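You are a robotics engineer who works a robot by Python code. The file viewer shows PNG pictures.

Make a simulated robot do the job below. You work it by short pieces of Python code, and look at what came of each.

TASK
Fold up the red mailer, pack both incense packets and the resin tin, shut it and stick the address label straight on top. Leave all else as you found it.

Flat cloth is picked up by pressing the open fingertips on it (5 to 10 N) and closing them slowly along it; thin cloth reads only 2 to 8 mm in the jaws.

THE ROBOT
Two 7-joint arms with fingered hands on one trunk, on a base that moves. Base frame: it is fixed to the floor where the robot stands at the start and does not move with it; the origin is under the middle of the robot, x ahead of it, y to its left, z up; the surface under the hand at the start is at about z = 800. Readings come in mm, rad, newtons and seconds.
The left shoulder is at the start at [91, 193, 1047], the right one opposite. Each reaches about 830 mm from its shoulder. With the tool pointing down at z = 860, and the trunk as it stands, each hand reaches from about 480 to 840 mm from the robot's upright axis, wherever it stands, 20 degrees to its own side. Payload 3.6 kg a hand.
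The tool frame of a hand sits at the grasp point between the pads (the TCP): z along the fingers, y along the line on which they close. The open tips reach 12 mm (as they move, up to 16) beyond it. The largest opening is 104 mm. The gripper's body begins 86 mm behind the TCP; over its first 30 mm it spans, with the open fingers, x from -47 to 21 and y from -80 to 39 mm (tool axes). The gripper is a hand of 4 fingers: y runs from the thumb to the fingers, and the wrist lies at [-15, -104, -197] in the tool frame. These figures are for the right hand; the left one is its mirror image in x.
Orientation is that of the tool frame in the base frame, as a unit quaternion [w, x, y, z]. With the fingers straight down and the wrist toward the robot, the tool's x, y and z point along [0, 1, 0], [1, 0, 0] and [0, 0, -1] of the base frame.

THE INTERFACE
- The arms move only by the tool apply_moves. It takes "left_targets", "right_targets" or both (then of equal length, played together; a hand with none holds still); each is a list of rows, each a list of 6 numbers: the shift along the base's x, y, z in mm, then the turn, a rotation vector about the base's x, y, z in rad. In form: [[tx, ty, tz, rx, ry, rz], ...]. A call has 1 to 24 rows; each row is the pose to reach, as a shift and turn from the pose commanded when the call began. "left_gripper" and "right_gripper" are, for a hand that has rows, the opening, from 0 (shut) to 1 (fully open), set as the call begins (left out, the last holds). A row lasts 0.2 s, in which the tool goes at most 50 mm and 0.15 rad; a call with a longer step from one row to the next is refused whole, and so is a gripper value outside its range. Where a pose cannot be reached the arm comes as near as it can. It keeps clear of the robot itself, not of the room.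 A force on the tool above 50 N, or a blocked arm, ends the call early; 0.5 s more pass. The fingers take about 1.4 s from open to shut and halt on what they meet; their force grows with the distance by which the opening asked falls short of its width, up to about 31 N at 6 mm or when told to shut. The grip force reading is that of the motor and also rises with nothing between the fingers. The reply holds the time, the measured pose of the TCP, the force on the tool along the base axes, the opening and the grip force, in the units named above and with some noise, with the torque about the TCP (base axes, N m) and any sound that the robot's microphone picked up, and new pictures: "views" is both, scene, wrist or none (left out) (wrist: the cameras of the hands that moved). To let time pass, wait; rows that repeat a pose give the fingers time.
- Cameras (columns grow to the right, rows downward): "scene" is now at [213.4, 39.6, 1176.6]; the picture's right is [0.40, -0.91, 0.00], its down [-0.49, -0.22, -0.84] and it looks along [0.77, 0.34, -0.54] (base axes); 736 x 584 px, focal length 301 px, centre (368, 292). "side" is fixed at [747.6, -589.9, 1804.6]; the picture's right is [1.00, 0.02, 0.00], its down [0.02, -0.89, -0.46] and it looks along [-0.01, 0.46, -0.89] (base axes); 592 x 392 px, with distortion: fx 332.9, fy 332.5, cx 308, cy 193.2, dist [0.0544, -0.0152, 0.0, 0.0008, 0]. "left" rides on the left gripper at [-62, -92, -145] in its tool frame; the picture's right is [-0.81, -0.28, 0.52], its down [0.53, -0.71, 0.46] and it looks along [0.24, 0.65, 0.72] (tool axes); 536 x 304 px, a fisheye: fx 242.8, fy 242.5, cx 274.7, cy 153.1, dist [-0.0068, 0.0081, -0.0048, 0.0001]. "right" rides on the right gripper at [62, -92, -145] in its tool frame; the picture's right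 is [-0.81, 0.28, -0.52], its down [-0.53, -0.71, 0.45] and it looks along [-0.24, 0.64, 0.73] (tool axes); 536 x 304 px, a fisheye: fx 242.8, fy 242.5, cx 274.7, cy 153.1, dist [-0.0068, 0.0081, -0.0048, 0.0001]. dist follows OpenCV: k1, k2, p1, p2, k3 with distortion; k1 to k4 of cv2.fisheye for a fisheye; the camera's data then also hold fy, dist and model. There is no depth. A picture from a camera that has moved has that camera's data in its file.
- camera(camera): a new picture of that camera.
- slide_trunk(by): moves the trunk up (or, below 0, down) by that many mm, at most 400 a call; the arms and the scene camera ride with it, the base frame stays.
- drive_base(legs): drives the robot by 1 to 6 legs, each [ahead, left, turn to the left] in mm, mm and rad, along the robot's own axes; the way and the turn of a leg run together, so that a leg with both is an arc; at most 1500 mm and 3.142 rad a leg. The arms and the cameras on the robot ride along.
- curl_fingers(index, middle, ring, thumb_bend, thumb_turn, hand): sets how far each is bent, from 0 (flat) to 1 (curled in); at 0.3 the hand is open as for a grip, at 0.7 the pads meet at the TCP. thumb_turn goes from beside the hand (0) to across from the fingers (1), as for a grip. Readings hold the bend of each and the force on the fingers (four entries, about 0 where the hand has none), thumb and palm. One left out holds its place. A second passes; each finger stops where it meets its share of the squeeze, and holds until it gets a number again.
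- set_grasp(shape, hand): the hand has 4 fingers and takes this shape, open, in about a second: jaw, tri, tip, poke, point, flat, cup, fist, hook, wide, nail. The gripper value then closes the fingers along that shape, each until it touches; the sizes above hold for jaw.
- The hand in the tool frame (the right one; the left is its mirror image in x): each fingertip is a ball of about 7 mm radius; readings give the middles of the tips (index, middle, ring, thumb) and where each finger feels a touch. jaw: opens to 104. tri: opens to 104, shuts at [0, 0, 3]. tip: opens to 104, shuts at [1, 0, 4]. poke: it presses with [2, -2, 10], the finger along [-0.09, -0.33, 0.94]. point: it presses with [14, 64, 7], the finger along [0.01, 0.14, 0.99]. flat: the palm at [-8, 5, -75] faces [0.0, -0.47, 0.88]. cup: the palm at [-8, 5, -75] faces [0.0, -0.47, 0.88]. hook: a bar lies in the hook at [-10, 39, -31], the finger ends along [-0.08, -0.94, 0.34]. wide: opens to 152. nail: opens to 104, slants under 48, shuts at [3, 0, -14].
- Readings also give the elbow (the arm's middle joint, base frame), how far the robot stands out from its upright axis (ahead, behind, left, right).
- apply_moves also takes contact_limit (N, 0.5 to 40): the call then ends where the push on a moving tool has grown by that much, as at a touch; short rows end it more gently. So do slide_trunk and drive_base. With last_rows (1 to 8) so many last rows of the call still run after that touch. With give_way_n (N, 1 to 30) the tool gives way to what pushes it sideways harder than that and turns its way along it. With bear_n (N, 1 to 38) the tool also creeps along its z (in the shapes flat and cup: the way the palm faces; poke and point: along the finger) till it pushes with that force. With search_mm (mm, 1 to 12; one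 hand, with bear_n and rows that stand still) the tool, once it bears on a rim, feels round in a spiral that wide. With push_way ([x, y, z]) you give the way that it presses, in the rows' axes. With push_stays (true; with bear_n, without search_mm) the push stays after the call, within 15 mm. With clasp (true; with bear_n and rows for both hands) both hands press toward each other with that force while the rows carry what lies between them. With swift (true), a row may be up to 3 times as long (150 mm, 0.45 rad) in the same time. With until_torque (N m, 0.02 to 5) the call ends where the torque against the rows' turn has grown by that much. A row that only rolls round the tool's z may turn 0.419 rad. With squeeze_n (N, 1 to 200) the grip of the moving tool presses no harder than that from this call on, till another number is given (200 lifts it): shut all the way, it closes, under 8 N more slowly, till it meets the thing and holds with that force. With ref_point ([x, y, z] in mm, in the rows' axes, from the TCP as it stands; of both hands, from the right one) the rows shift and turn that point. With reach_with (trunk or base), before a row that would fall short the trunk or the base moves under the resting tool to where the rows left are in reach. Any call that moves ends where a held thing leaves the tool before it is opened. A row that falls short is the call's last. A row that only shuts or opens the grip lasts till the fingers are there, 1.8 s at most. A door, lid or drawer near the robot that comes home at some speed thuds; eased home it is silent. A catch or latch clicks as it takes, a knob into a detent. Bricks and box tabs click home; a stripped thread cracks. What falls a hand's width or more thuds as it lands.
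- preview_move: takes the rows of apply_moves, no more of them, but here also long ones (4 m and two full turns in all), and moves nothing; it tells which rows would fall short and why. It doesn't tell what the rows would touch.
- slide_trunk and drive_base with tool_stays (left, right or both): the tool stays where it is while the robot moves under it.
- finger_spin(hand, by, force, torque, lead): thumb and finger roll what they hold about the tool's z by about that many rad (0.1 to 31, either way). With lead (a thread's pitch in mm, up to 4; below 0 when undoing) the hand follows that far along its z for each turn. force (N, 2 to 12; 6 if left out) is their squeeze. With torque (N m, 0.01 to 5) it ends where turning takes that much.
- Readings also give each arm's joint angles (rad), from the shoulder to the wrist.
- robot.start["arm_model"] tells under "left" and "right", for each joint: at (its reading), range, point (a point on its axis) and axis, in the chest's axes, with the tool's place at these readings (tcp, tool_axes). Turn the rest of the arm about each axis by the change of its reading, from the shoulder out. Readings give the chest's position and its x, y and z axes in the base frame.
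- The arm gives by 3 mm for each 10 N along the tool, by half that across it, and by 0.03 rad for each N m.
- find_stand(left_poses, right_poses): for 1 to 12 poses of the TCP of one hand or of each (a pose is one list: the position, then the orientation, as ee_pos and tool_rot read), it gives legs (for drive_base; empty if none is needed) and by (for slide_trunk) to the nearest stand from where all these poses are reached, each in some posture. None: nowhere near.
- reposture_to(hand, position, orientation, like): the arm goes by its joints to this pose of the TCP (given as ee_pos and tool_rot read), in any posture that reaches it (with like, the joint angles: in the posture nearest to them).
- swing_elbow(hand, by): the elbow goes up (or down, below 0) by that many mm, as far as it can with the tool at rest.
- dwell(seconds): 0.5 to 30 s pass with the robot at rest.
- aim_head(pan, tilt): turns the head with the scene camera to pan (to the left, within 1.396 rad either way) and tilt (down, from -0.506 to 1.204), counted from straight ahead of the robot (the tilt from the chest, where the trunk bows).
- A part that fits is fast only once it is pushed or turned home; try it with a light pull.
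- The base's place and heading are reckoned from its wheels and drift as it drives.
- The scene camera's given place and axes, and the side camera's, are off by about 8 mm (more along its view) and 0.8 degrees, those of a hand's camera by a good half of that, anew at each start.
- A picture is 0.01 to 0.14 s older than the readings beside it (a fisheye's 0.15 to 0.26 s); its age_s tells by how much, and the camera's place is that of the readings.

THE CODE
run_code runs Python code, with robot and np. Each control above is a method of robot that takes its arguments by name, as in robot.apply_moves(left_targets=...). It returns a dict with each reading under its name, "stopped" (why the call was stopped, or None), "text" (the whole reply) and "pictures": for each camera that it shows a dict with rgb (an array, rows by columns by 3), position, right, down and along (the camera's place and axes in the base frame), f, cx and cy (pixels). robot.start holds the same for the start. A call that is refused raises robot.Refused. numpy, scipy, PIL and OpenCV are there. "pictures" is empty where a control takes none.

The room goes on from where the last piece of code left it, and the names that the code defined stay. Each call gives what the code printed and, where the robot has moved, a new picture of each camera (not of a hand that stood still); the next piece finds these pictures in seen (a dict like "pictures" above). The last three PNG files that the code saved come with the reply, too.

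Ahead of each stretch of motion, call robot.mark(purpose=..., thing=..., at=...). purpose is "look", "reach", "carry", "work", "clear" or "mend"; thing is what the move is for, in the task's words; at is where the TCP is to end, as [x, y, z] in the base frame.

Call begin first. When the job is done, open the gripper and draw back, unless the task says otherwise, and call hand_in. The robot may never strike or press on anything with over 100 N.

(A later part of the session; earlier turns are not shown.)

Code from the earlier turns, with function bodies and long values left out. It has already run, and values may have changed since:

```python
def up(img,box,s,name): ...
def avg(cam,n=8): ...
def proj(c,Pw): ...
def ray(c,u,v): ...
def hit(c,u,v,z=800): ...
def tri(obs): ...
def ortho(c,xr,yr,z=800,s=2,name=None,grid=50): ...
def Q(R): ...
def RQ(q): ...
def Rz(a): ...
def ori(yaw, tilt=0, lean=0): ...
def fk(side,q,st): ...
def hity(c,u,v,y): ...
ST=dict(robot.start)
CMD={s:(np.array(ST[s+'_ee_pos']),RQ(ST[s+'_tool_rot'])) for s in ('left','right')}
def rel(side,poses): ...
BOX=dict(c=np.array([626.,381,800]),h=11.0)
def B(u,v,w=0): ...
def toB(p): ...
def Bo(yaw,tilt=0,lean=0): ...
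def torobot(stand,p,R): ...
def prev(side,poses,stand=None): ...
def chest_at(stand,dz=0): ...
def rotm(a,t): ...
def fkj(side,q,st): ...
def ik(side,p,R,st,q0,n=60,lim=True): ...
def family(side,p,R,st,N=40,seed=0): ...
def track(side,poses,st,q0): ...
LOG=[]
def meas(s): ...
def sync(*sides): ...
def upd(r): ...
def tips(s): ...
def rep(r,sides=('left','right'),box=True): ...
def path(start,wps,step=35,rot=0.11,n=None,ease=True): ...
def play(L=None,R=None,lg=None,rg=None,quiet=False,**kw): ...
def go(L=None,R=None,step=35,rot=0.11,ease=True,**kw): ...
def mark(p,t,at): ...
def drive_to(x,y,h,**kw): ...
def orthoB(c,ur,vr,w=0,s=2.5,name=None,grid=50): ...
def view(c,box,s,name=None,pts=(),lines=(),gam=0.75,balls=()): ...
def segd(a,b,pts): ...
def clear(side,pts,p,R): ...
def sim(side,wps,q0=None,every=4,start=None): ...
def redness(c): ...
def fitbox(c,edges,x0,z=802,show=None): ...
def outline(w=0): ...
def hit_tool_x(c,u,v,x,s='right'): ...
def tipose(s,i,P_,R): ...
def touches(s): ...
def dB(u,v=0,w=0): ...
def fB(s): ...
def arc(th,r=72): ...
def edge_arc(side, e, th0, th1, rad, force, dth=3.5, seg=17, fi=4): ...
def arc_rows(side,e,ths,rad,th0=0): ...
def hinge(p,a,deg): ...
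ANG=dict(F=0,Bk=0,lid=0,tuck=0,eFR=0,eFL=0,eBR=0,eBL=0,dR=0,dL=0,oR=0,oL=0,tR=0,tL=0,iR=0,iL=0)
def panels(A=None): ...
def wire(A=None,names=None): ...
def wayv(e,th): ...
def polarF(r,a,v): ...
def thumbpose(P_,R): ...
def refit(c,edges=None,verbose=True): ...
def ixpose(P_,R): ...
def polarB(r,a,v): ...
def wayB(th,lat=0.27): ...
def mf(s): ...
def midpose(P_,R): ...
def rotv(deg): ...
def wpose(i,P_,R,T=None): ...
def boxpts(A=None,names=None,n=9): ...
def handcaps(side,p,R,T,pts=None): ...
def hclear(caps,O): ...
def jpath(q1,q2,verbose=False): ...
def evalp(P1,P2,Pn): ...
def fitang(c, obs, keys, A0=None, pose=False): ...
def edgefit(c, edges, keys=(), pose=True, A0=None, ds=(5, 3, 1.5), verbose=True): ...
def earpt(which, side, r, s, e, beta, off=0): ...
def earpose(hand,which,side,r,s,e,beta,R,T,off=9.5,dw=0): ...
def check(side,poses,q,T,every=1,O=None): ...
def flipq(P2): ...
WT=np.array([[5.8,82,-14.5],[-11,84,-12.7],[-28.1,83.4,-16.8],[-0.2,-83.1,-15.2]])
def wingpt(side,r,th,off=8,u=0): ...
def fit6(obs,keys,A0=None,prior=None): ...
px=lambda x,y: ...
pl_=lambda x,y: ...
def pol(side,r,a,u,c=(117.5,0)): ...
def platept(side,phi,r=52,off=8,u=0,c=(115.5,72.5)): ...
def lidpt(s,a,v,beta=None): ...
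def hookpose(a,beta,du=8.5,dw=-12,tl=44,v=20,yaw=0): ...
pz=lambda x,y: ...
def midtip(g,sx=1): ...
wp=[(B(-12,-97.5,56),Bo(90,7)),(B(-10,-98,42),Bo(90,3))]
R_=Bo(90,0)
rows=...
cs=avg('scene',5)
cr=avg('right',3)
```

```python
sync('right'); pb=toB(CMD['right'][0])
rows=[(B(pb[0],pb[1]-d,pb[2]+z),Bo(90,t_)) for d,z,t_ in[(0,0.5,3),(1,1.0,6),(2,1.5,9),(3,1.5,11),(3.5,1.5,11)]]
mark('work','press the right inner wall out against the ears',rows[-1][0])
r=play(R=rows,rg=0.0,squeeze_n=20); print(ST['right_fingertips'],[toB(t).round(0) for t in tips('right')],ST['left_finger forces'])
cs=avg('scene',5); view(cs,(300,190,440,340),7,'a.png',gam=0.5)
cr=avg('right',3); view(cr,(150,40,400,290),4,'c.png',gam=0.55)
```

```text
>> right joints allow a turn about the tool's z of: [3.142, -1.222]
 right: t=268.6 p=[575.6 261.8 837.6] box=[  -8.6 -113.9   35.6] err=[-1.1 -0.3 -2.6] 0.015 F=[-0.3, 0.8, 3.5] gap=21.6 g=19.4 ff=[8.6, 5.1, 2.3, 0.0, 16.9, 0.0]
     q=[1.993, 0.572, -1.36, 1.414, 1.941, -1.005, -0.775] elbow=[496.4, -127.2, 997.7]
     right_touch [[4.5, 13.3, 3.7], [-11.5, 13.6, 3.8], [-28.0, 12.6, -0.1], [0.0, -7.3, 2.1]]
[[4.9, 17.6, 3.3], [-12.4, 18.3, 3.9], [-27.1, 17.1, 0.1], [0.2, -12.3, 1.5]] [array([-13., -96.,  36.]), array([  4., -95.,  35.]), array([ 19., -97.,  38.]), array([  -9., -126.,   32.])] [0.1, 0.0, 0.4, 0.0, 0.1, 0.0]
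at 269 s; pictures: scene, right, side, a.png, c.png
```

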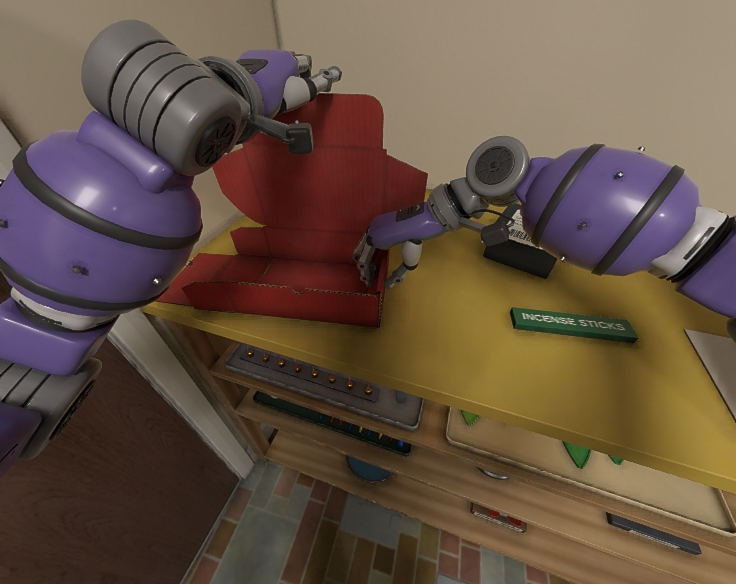

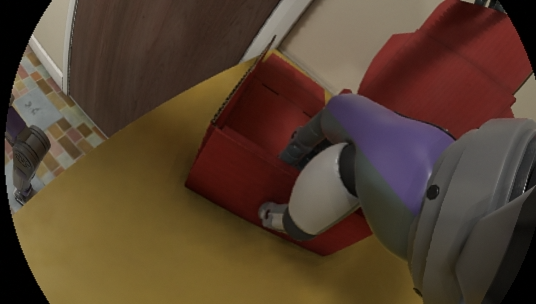

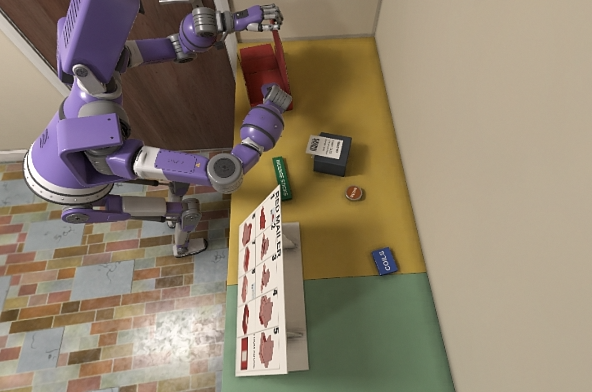

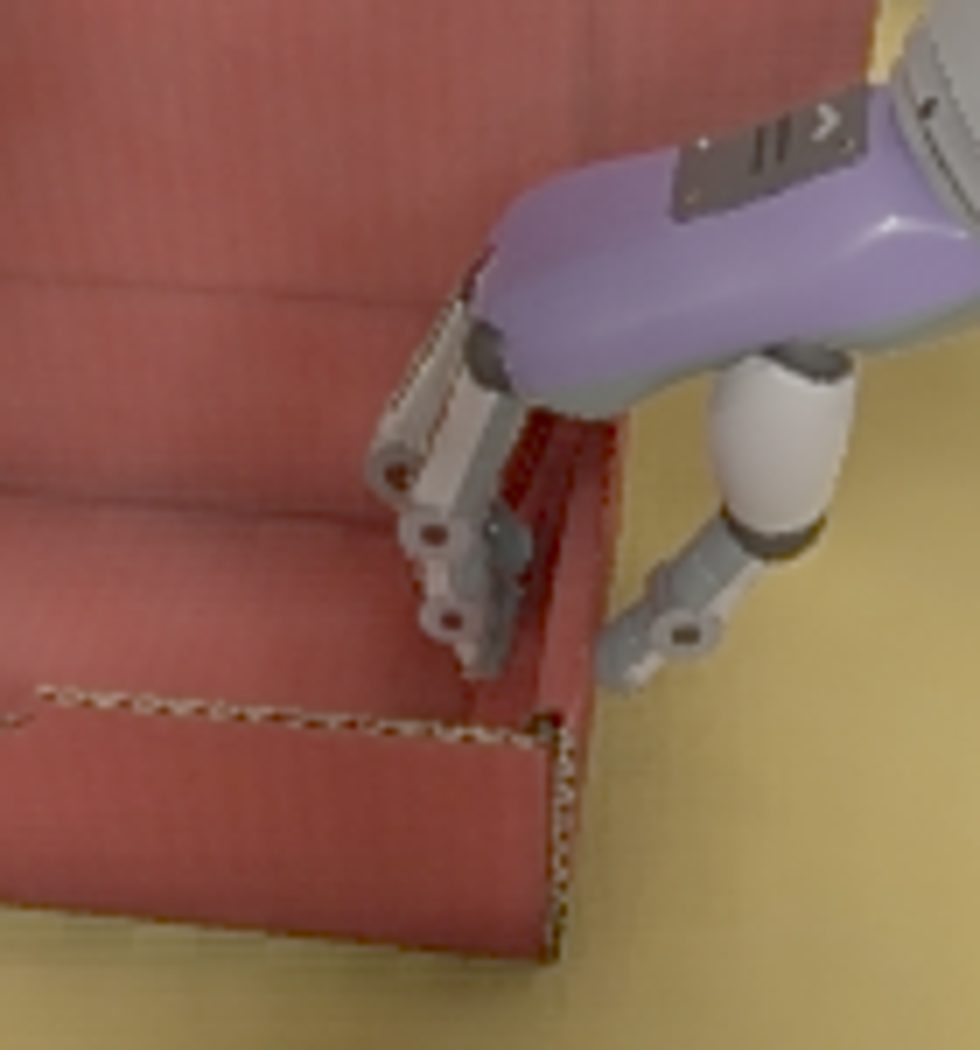

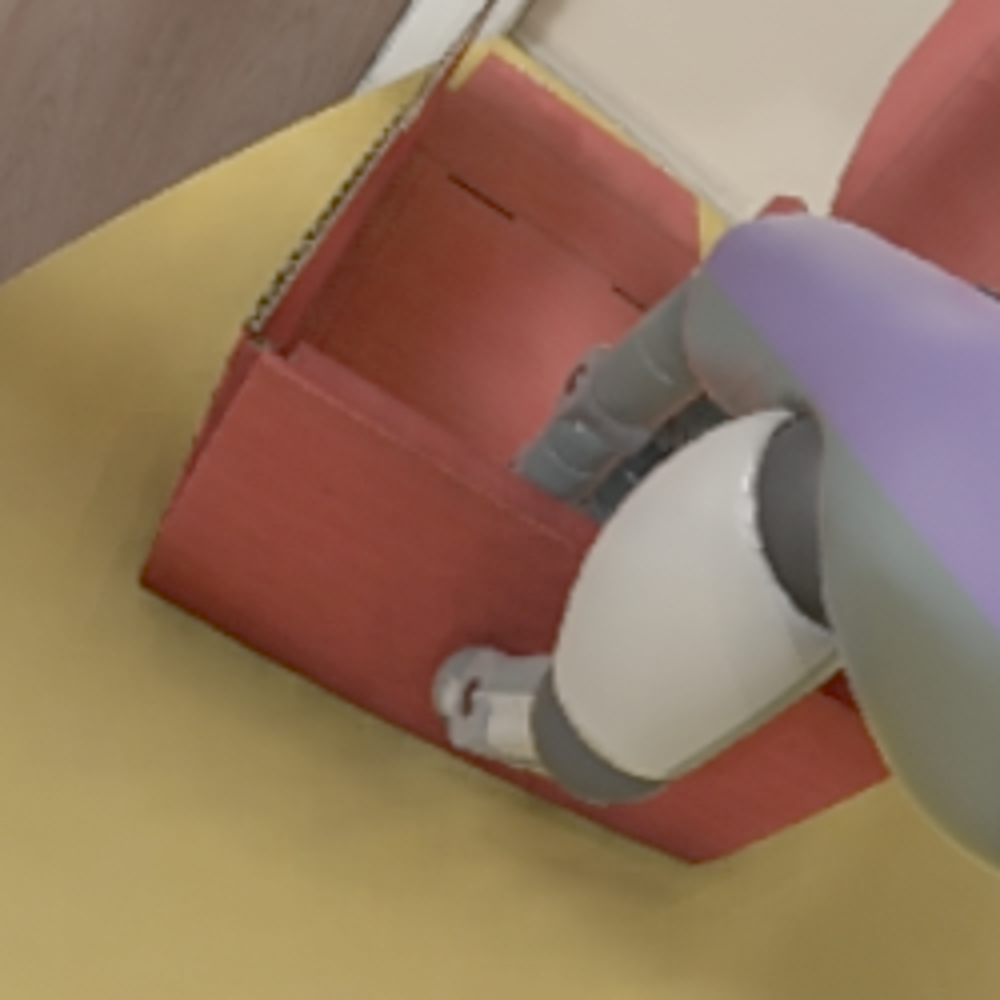

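```python
print([l for t in LOG[-4:] for l in t.split('\n') if 'sound' in l or 'click' in l or 'heard' in l])
cs=avg('scene',16); view(cs,(340,230,410,330),11,'a.png',gam=0.45)
cr=avg('right',12); view(cr,(190,100,300,180),10,'c.png',gam=0.5)
cl=avg('left',10); view(cl,(300,170,536,304),5,'b.png',gam=0.45)
```

```text
[]
at 269 s; pictures: a.png, c.png, b.png
```

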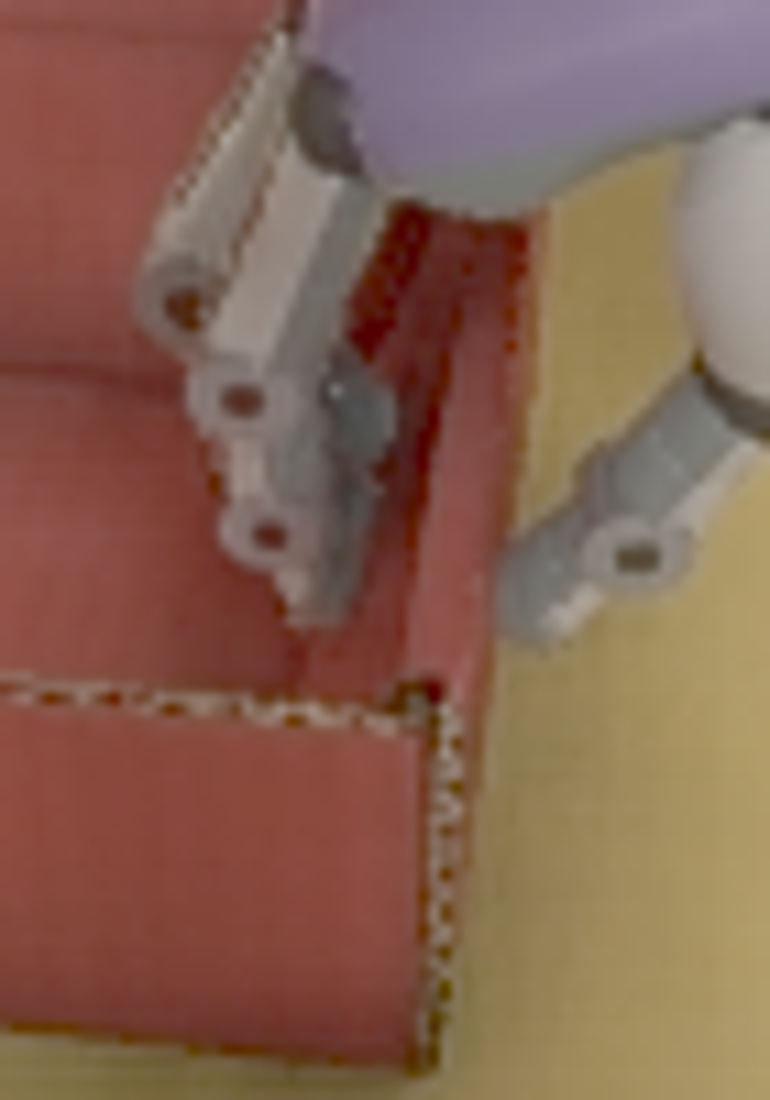

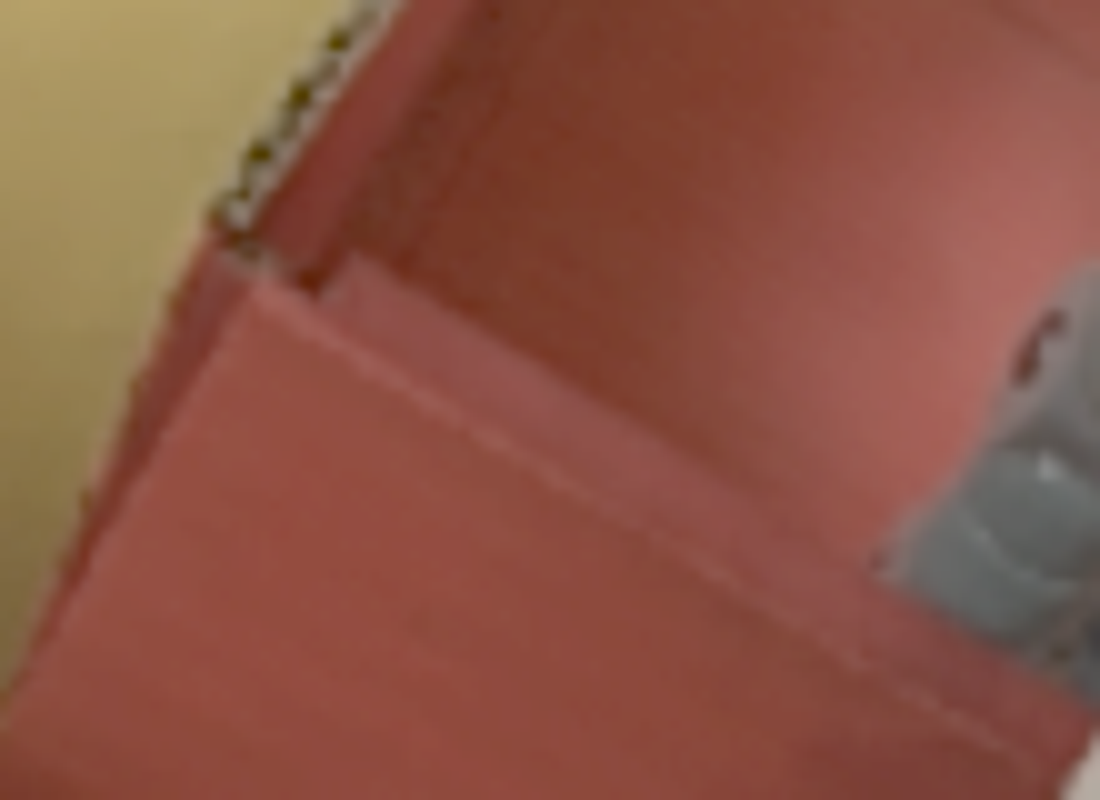

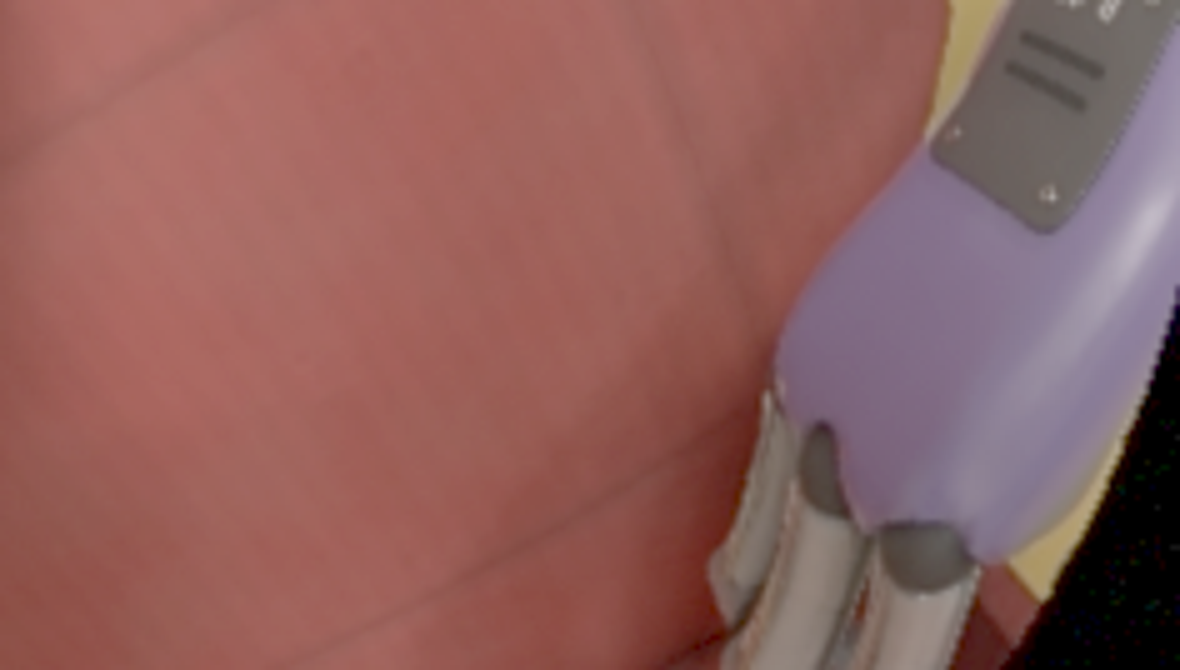

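```python
sync('right'); pb=toB(CMD['right'][0]); vo=pb[1]-7.3; print(pb,vo)
wp=[(B(pb[0],vo+12,pb[2]-3),Bo(90,9)),(B(pb[0],vo+15,24),Bo(90,6)),(B(pb[0],vo+15,16),Bo(90,4))]
mark('work','press the right inner wall out against the ears',wp[-1][0])
r=go(R=wp,step=6,rg=31/152,squeeze_n=20); print([toB(t).round(0) for t in tips('right')])
rows=[(B(pb[0],vo+d,z),Bo(90,t_)) for d,z,t_ in[(13,16.5,6),(10,17,8),(7,17.5,9),(5,17.5,9),(5,17.5,9)]]
r=play(R=rows,rg=0.0,squeeze_n=25); print(ST['right_fingertips'],[toB(t).round(0) for t in tips('right')],ST['left_finger forces'])
cs=avg('scene',5); view(cs,(300,190,440,340),7,'a.png',gam=0.5)
cr=avg('right',3); view(cr,(150,40,400,290),4,'c.png',gam=0.55)
```

```text
[  -8.57 -113.94   35.6 ] -121.238136938436
  >> right joints allow a turn about the tool's z of: [3.491, -1.047]
 right: t=270.1 p=[575.3 268.9 818. ] box=[  -7. -107.   16.] err=[ 1.7 -0.3  0. ] 0.011 F=[-0.3, 0.4, 0.4] gap=32.0 g=0.0 ff=[0.7, 0.6, 0.2, 0.1, 1.2, 0.1]
     q=[2.035, 0.518, -1.445, 1.389, 1.878, -1.004, -0.723] elbow=[500.9, -107.0, 1007.9]
     right_touch [[5.1, 17.3, 4.9], [-12.4, 16.4, 6.3], None, [0.2, -11.7, 1.9]]
[array([-12., -84.,  14.]), array([  5., -84.,  14.]), array([ 22., -84.,  18.]), array([  -7., -125.,   14.])]
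  >> right joints allow a turn about the tool's z of: [3.84, -1.222]
 right: t=272.2 p=[575.3 259.4 819.7] box=[  -9.5 -116.2   17.7] err=[-0.9 -0.2  0.2] 0.005 F=[-1.8, -0.1, -0.2] gap=13.8 g=25.5 ff=[11.1, 6.5, 1.4, 0.0, 18.7, 0.1]
     q=[1.983, 0.576, -1.393, 1.422, 1.923, -0.974, -0.782] elbow=[494.5, -125.6, 992.5]
     right_touch [[6.0, 9.0, 2.6], [-11.1, 8.9, 2.6], [-26.8, 9.5, -1.9], [1.6, 0.2, 1.5]]
[[5.7, 12.9, 2.4], [-10.4, 14.5, 2.3], [-26.3, 14.0, -0.7], [0.9, -5.0, 0.4]] [array([ -15., -103.,   17.]), array([   1., -102.,   18.]), array([  17., -103.,   21.]), array([ -10., -121.,   17.])] [0.0, 0.1, 0.1, 0.0, 0.0, 0.0]
at 272 s; pictures: scene, right, side, a.png, c.png
```

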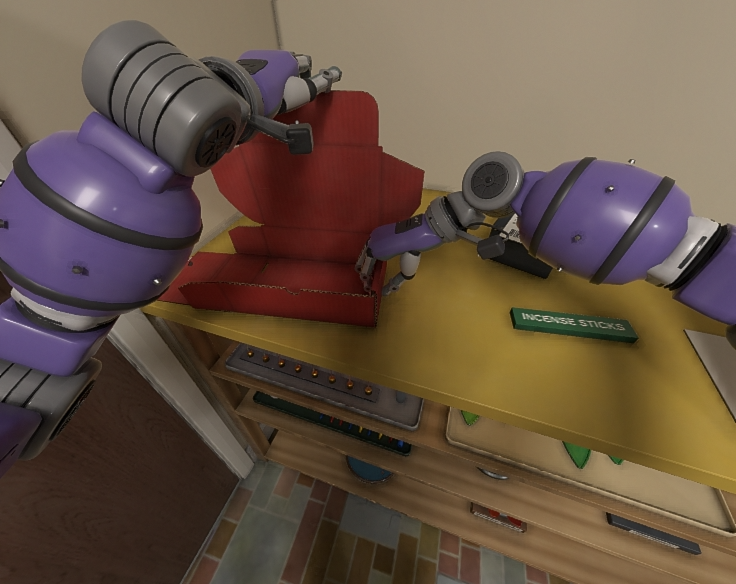

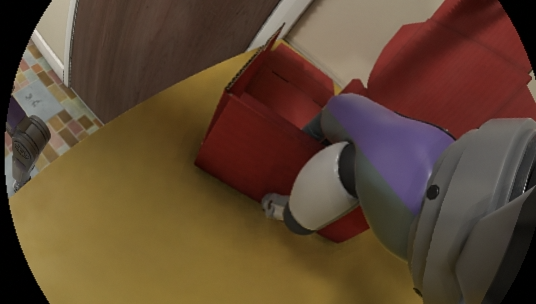

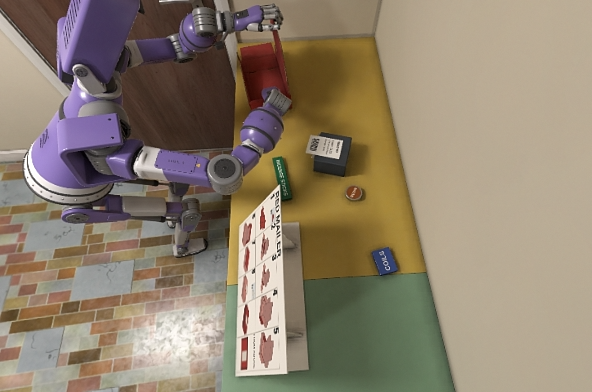

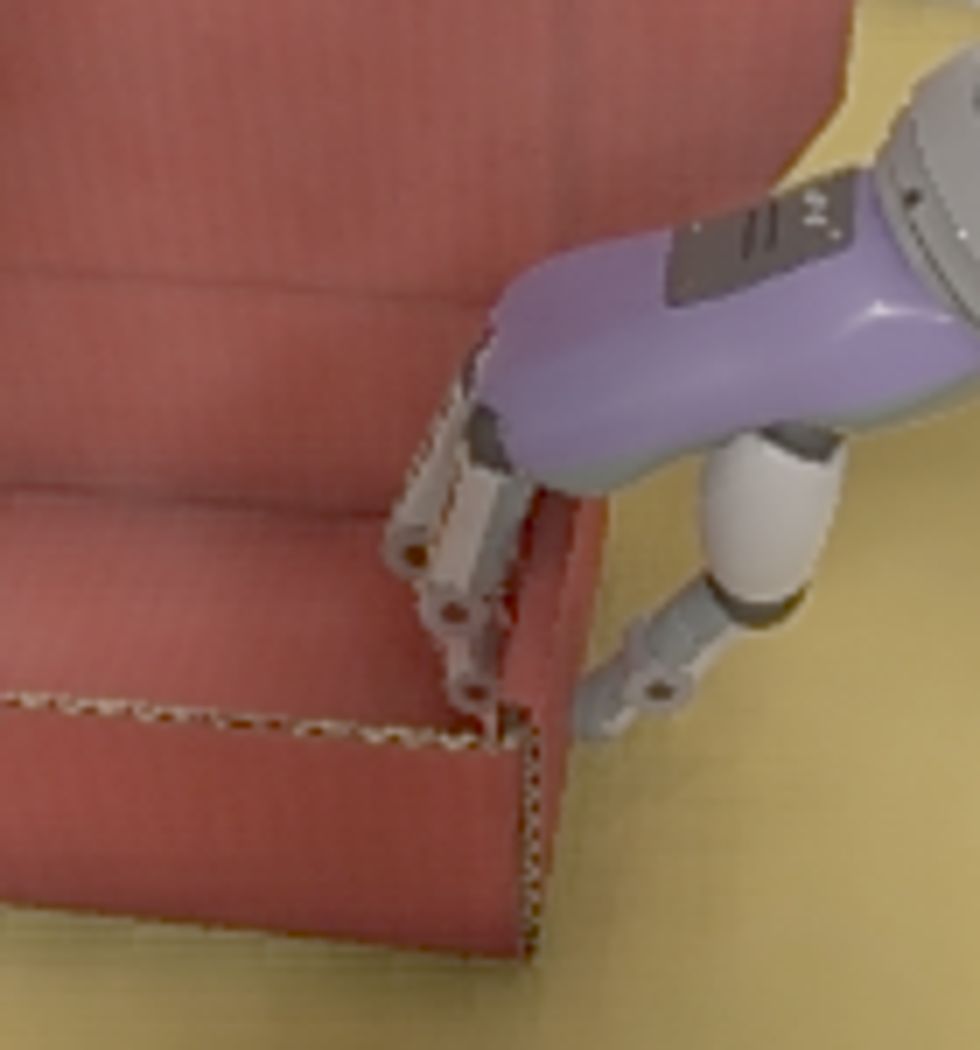

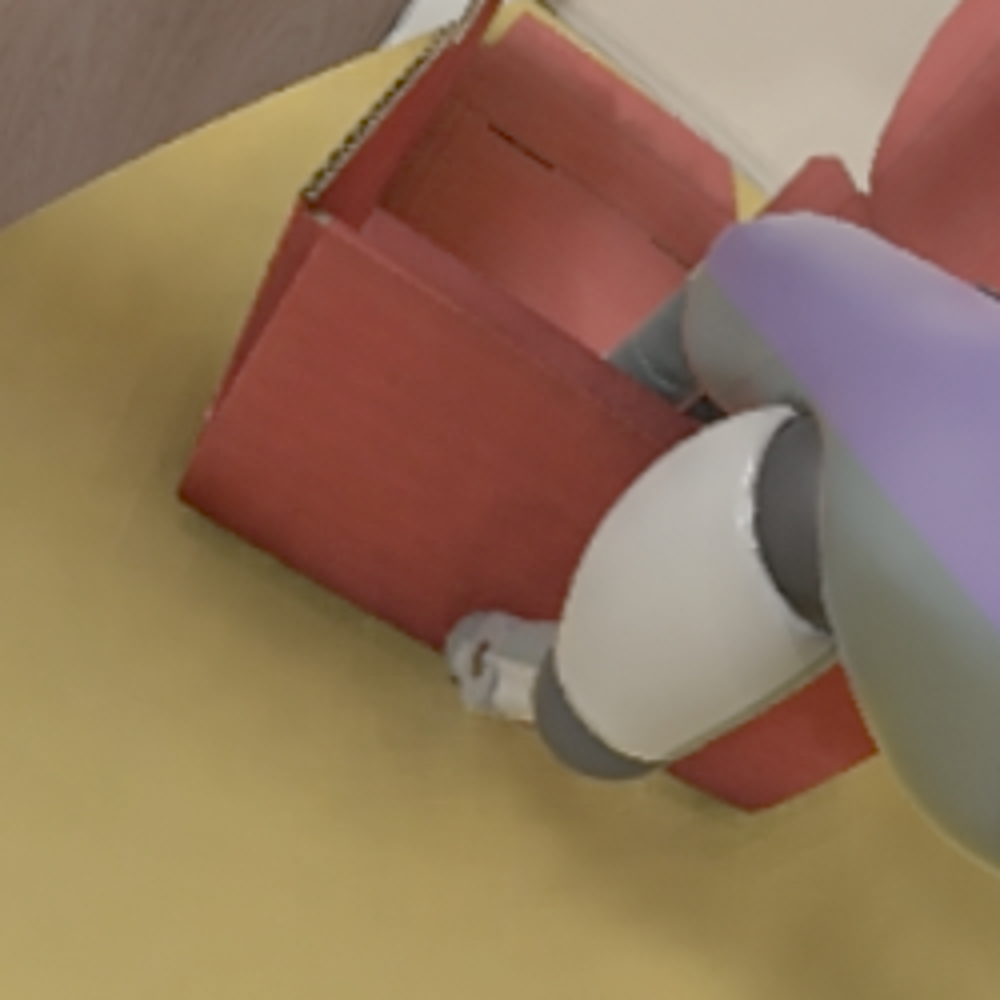

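```python
print([l for l in LOG[-1].split('\n') if not l.startswith(('left_','right_'))])
sync('right'); pb=toB(CMD['right'][0])
rows=[(B(pb[0],pb[1]-d,pb[2]),Bo(90,t_)) for d,t_ in[(0.5,6),(1,3),(1.5,0),(2,-3),(2,-5),(2,-5),(2,-5)]]
mark('work','press the right inner wall down into its slots',rows[-1][0])
r=play(R=rows,bear_n=12,push_way=[0,0,-1]); print(ST['right_fingertips'],[toB(t).round(0) for t in tips('right')])
print([l for l in LOG[-1].split('\n') if not l.startswith(('left_','right_'))])
cs=avg('scene',5); view(cs,(300,190,440,340),7,'a.png',gam=0.5)
cr=avg('right',3); view(cr,(150,40,400,290),4,'c.png',gam=0.55)
```

```text
['time: 272.2', "right joints allow a turn about the tool's z of: [3.84, -1.222]", 'trunk travel left (down, up): [-274.0, 262.0]', 'robot x, y, heading: [35.7, 51.3, 0.39]', 'stands out: [698.0, 288.0, 394.0, 410.0]', 'chest position: [102.5, 79.3, 1057.7]', 'chest axes: [[0.7543, 0.3048, -0.5815], [-0.3746, 0.9272, 0.0], [0.5391, 0.2178, 0.8136]]', 'head pan, tilt: [0.03, 0.75]']
  >> right joints allow a turn about the tool's z of: [3.316, -1.047]
 right: t=273.8 p=[575.1 259.6 816.9] box=[  -9.6 -115.9   14.9] err=[0. 0. 0.] 0.000 F=[-1.7, 3.1, 11.6] gap=12.9 g=25.5 ff=[13.4, 7.9, 0.6, 0.1, 19.0, 0.0]
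     q=[2.091, 0.471, -1.491, 1.368, 1.803, -1.1, -0.642] elbow=[502.9, -90.6, 1019.7]
     right_mean force [-1.8, 2.5, 11.92]
     right_touch [[5.2, 8.5, 2.9], [-10.6, 7.6, 1.8], [-27.0, 7.9, -0.6], [0.0, -2.5, 0.4]]
[[5.8, 12.3, 3.3], [-11.2, 12.9, 0.8], [-26.4, 14.3, -1.0], [0.7, -6.7, 0.3]] [array([ -15., -104.,   11.]), array([   2., -103.,   13.]), array([  17., -101.,   15.]), array([ -10., -123.,   15.])]
['time: 273.8', "right joints allow a turn about the tool's z of: [3.316, -1.047]", 'trunk travel left (down, up): [-274.0, 262.0]', 'robot x, y, heading: [35.7, 51.3, 0.39]', 'stands out: [698.0, 289.0, 394.0, 376.0]', 'chest position: [101.2, 78.8, 1056.2]', 'chest axes: [[0.7548, 0.305, -0.5808], [-0.3747, 0.9271, -0.0002], [0.5384, 0.2178, 0.8141]]', 'head pan, tilt: [0.03, 0.75]']
at 274 s; pictures: scene, right, side, a.png, c.png
```

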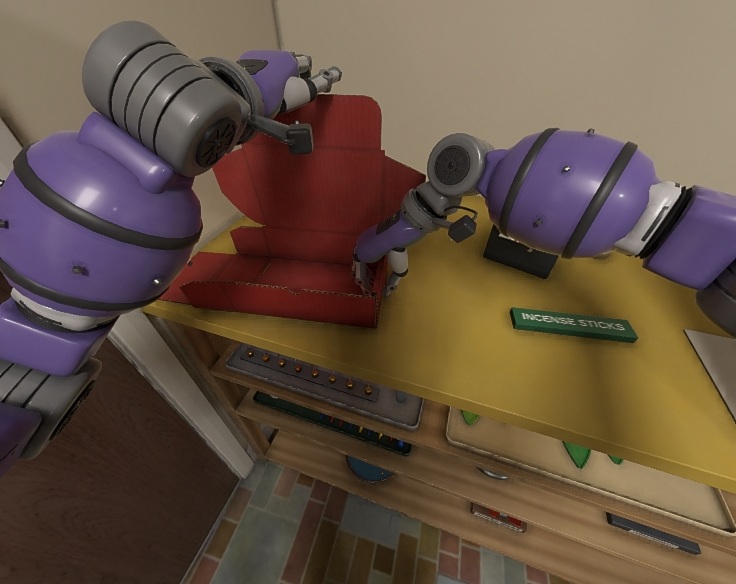

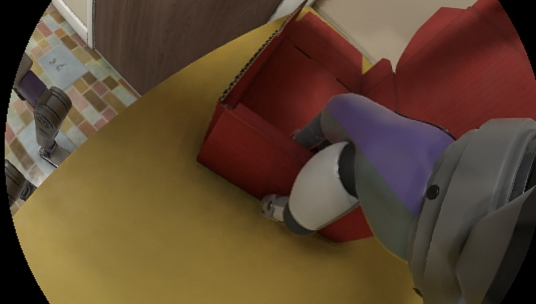

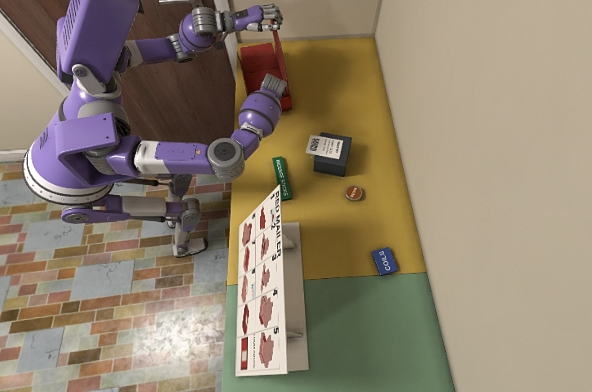

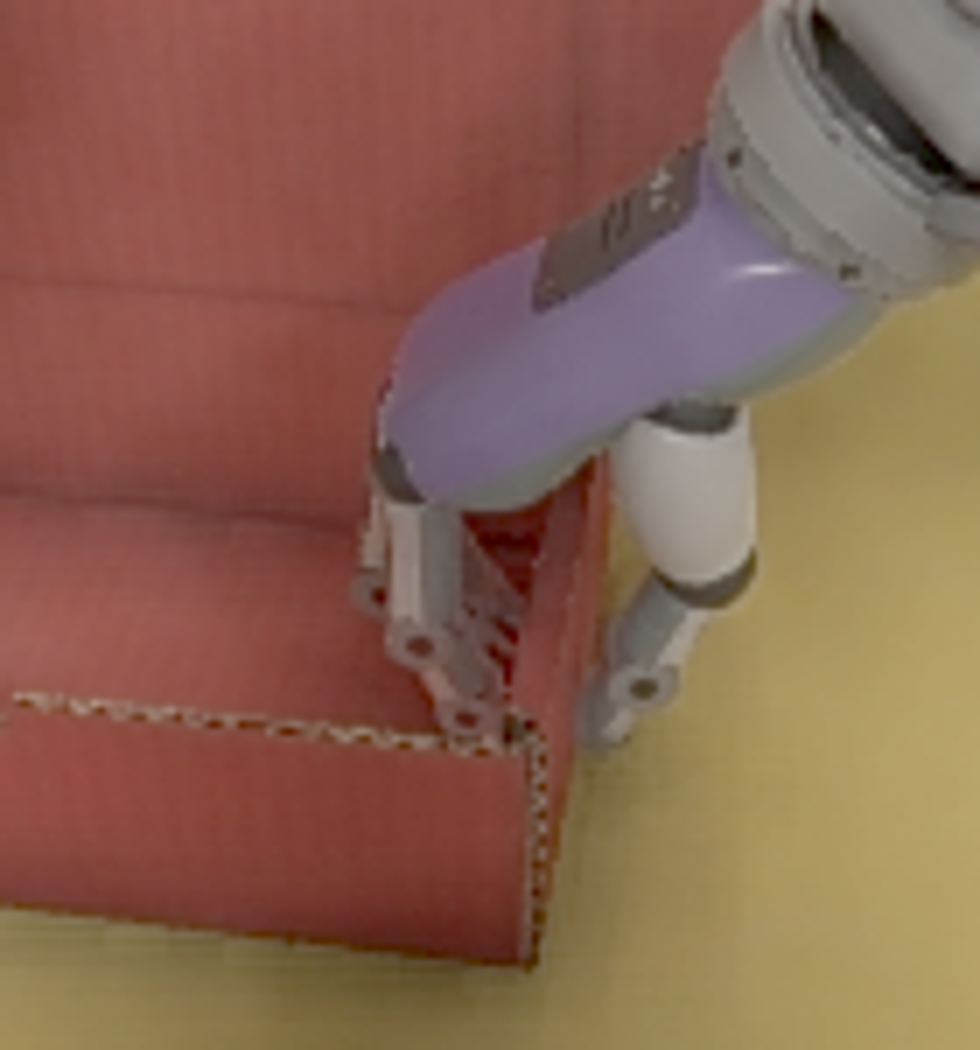

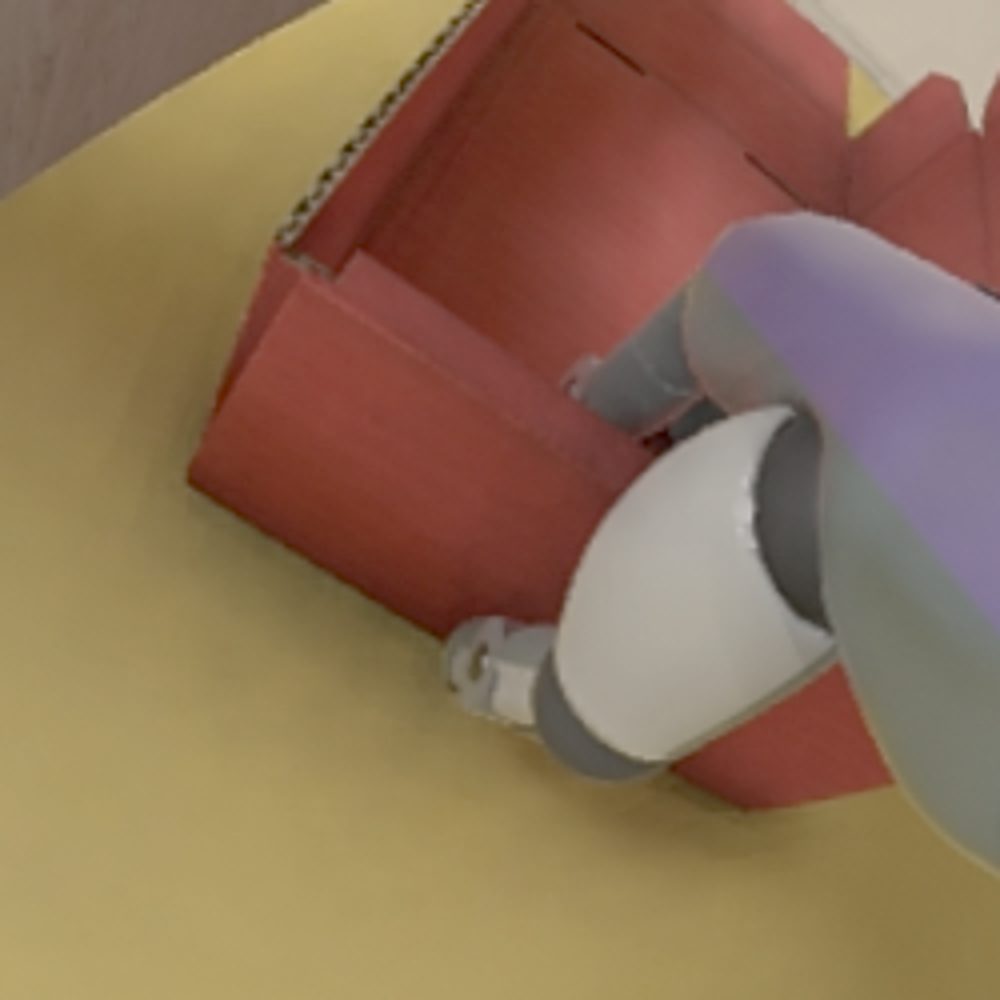

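```python
sync('right'); pb=toB(CMD['right'][0])
rows=[(B(pb[0],pb[1],pb[2]),Bo(90,t_)) for t_ in[-7,-9,-10,-10,-10,-10,-10,-10]]
mark('work','press the right inner wall down into its slots',rows[-1][0])
r=play(R=rows,rg=0.0,squeeze_n=13,bear_n=24,push_way=[0,0,-1]); print(ST['right_fingertips'],[toB(t).round(0) for t in tips('right')])
print([l for l in LOG[-1].split('\n') if not l.startswith(('left_','right_','chest','head','stands','trunk','robot'))])
cr=avg('right',6); view(cr,(190,80,330,200),8,'c.png',gam=0.5)
```

```text
>> right joints allow a turn about the tool's z of: [3.142, -0.873]
  >> heard: click, click
 right: t=275.6 p=[575.4 263.2 813.8] box=[  -8.4 -112.5   11.8] err=[0. 0. 0.] 0.000 F=[0.2, 6.3, 23.7] gap=13.6 g=13.8 ff=[20.5, 4.9, 0.0, 0.1, 10.0, 0.2]
     q=[2.128, 0.403, -1.531, 1.314, 1.763, -1.166, -0.586] elbow=[502.4, -68.3, 1027.1]
     right_mean force [-0.41, 5.77, 23.28]
     right_touch [[7.7, 8.1, 6.8], [-8.8, 6.1, 6.3], None, [1.4, -3.1, 1.6]]
[[6.8, 9.9, 1.2], [-11.1, 10.9, 2.1], [-27.0, 12.0, -2.2], [1.4, -10.4, 1.9]] [array([ -15., -103.,    9.]), array([   3., -102.,    8.]), array([  19., -100.,   12.]), array([ -10., -123.,   12.])]
['time: 275.6', "right joints allow a turn about the tool's z of: [3.142, -0.873]", 'heard: click, click']
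at 276 s; pictures: scene, right, side, c.png
```

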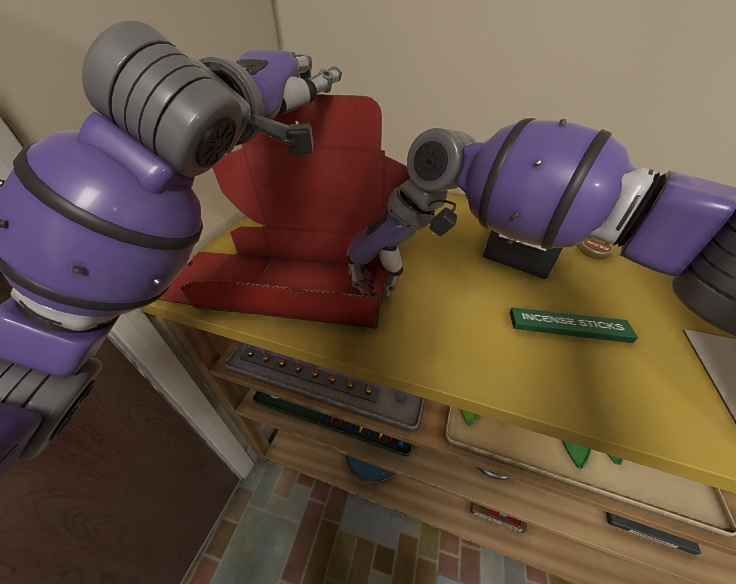

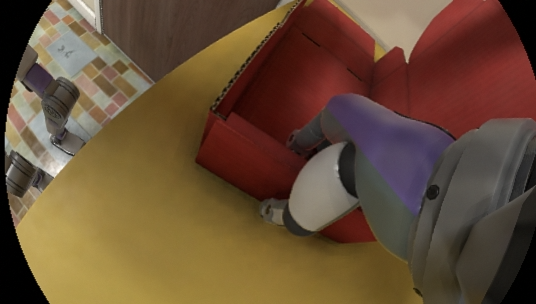

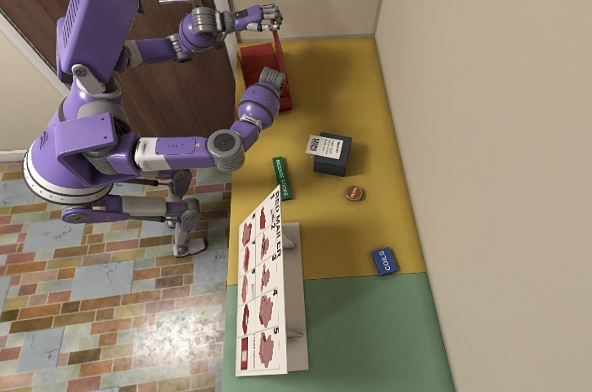

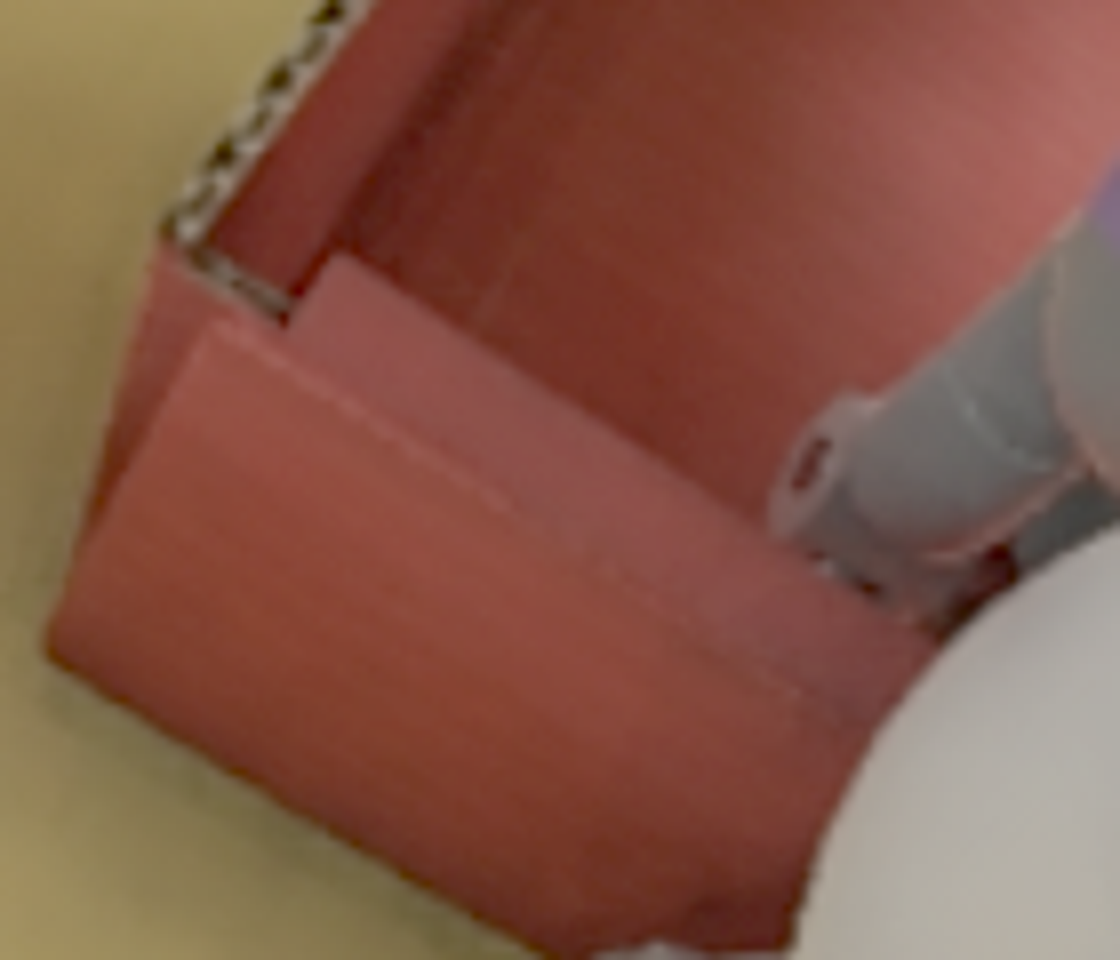

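```python
ANG.update(oR=91,tR=90,iR=89,eFR=90,eBR=90,F=86)
cs=avg('scene',8)
edgefit(cs,[('base',0,1,0.05,0.9),('iL',2,3,0.1,0.9),('oR',1,2,0.1,0.3),('eBL',3,4),('eBL',1,2),('dL',3,4),('dL',2,3),('tuck',0,1),('tuck',3,4,0.05,0.4)],keys=('Bk','lid'),ds=(4,2,1.5))
print(toB(meas('right')[0]))
sv=(BOX['c'].copy(),BOX['h']); BOX['c']=np.array([555,205,802.]); BOX['h']=22
WL=WT*[-1,1,1]
P_=(B(-8,-114,58),Bo(90,0)); q,pts,ok=track('right',path(CMD['right'],[P_]),ST,ST['right_joint angles'])[-1]; print('right',ok,q,pts[3].round(0),clear('right',pts,*P_))
EBL=[(-16,-50,-3,32),(0,-50,-3,32),(30,-52,-3,30),(60,-55,-3,30),(90,-58,-3,30),(120,-58,-3,30),(152,-58,-3,30)]
wB=[earpose('left','B',1,55,s,e,87,Bo(y_,t_),WL) for e,y_,t_,s in EBL]
pre=wpose(0,B(100,215,150),Bo(-40,5),WL)
q=track('left',path(CMD['left'],[pre]),ST,ST['left_joint angles'])[-1][0]
q=check('left',[pre]+wB,q,WL,O=boxpts({'Bk':87,'lid':-1},names=['dL','lid']))
EFL=[(-14,-50,-3,33),(0,-50,-3,33),(30,-56,-3,32),(60,-64,-3,30),(90,-72,-3,30),(120,-80,-3,30),(152,-85,-3,30)]
wF=[earpose('left','F',1,53,s,e,86,Bo(y_,t_),WL) for e,y_,t_,s in EFL]
print(); q=check('left',wF,q,WL)
UP=[(-12,135,-52,-35,15),(5,132,-50,-35,15),(25,126,-45,-45,10),(45,124,-35,-58,5),(65,124,-20,-72,2),(86,124,-8,-86,0)]
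wU=[wpose(1,pol(1,r_,a,u),Bo(y_,t_),WL) for a,r_,u,y_,t_ in UP]
print(); q=check('left',wU+[wpose(1,platept(1,70,u=-4),Bo(-90,5),WL),(B(-9,114,16),Bo(-90,0))],q,WL)
BOX['c'],BOX['h']=sv
```

```text
box [552.33 377.72 802.  ] 14.5 {'Bk': 91.4, 'lid': 2.7} [0.77 0.73 0.   0.75 0.69 0.75 0.76 0.76 0.71]
[  -6.34 -116.65   11.8 ]
right True [ 2.08  0.91 -1.37  1.57  2.03 -1.3  -0.97] [ 472. -226. 1027.] {'card': 37, 'handle': 545, 'block': 97, 'wall': 518, 'table': 93}
0 True [ 42. 271. 128.] tips [[100.0, 215.0, 150.0], [123.0, 240.0, 152.0], [-22.0, 325.0, 136.0]] el [149. 542. 946.] {'handle': -13, 'wall': 2} blk 360 stk 406 O 40
1 True [ 52. 231.  21.] tips [[101.0, 164.0, 31.0], [128.0, 185.0, 33.0], [-1.0, 294.0, 40.0]] el [175. 516. 912.] {'handle': 26, 'wall': 31} blk 303 stk 334 O 26
2 True [ 37. 236.  21.] tips [[86.0, 169.0, 31.0], [113.0, 190.0, 34.0], [-15.0, 299.0, 41.0]] el [161. 521. 911.] {'handle': 22, 'wall': 24} blk 310 stk 336 O 36
3 True [ 11. 235.  21.] tips [[57.0, 166.0, 31.0], [85.0, 186.0, 33.0], [-39.0, 300.0, 40.0]] el [142. 528. 907.] {'handle': 24, 'wall': 16} blk 314 stk 329 O 51
4 True [ -9. 221.  22.] tips [[34.0, 150.0, 32.0], [62.0, 168.0, 34.0], [-56.0, 288.0, 42.0]] el [137. 528. 904.] {'handle': 33, 'wall': 15} blk 305 stk 310 O 49
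5 True [-19. 197.  23.] tips [[20.0, 124.0, 33.0], [50.0, 140.0, 35.0], [-62.0, 266.0, 42.0]] el [147. 522. 901.] {'handle': 49, 'wall': 22} blk 286 stk 282 O 39
6 True [-30. 160.  23.] tips [[9.0, 87.0, 33.0], [38.0, 104.0, 35.0], [-74.0, 230.0, 42.0]] el [163. 511. 895.] {'handle': 71, 'wall': 34} blk 259 stk 245 O 40
7 True [-26. 127.  20.] tips [[13.0, 54.0, 30.0], [43.0, 71.0, 32.0], [-69.0, 197.0, 39.0]] el [187. 496. 890.] {'handle': 84, 'wall': 51} blk 228 stk 212 O 35

0 False [-175.  210.   19.] tips [[-126.0, 143.0, 29.0], [-99.0, 163.0, 31.0], [-228.0, 273.0, 39.0]] el [ 22. 553. 926.] {'handle': 57, 'wall': -19} blk 382 stk 317 
1 True [-162.  214.   20.] tips [[-114.0, 147.0, 30.0], [-87.0, 167.0, 32.0], [-215.0, 277.0, 39.0]] el [ 23. 553. 927.] {'handle': 55, 'wall': -19} blk 377 stk 317 
2 True [-129.  220.   21.] tips [[-87.0, 148.0, 31.0], [-58.0, 166.0, 33.0], [-175.0, 288.0, 41.0]] el [ 45. 551. 919.] {'handle': 42, 'wall': -15} blk 361 stk 312 
3 True [-89. 218.  22.] tips [[-58.0, 141.0, 32.0], [-27.0, 154.0, 35.0], [-125.0, 291.0, 42.0]] el [ 85. 543. 909.] {'handle': 36, 'wall': -5} blk 334 stk 299 
4 True [-49. 204.  24.] tips [[-29.0, 123.0, 34.0], [3.0, 133.0, 36.0], [-75.0, 282.0, 43.0]] el [132. 530. 906.] {'handle': 39, 'wall': 12} blk 301 stk 280 
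5 True [-36. 178.  23.] tips [[-27.0, 96.0, 34.0], [7.0, 100.0, 36.0], [-50.0, 259.0, 43.0]] el [166. 516. 905.] {'handle': 55, 'wall': 29} blk 271 stk 252 
6 True [-45. 155.  22.] tips [[-44.0, 72.0, 32.0], [-10.0, 73.0, 34.0], [-52.0, 236.0, 42.0]] el [179. 507. 902.] {'handle': 68, 'wall': 39} blk 257 stk 227 

0 True [-122.  285.  -62.] tips [[-64.0, 237.0, -27.0], [-44.0, 264.0, -24.0], [-191.0, 334.0, -69.0]] el [-73. 550. 995.] {'handle': 61, 'wall': -24} blk 434 stk 398 
1 True [-120.  285.  -23.] tips [[-62.0, 237.0, 13.0], [-42.0, 264.0, 15.0], [-189.0, 333.0, -29.0]] el [ -80.  549. 1006.] {'handle': 46, 'wall': -24} blk 425 stk 395 
2 True [-110.  281.   26.] tips [[-58.0, 221.0, 55.0], [-34.0, 245.0, 57.0], [-169.0, 341.0, 27.0]] el [ -51.  562. 1036.] {'handle': 0, 'wall': -35} blk 407 stk 381 
3 True [-88. 269.  68.] tips [[-50.0, 198.0, 89.0], [-21.0, 215.0, 92.0], [-132.0, 341.0, 76.0]] el [   3.  571. 1086.] {'handle': -18, 'wall': -39} blk 382 stk 362 
4 True [-56. 246.  97.] tips [[-37.0, 167.0, 114.0], [-4.0, 176.0, 116.0], [-82.0, 325.0, 109.0]] el [  69.  564. 1129.] {'handle': 11, 'wall': -27} blk 344 stk 337 
5 True [-25. 209. 111.] tips [[-25.0, 127.0, 125.0], [9.0, 128.0, 128.0], [-30.0, 292.0, 126.0]] el [ 139.  544. 1146.] {'handle': 41, 'wall': -1} blk 298 stk 301 
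6 True [-15. 152.  78.] tips [[-21.0, 72.0, 99.0], [13.0, 70.0, 102.0], [-15.0, 236.0, 86.0]] el [ 179.  534. 1126.] {'handle': 26, 'wall': 13} blk 242 stk 239 
7 True [ -9. 114.  16.] tips [[-15.0, 32.0, 30.0], [19.0, 31.0, 33.0], [-9.0, 197.0, 31.0]] el [ 226.  509. 1115.] {'handle': 39, 'wall': 42} blk 207 stk 187
at 276 s; pictures: none, as the robot has not moved
```

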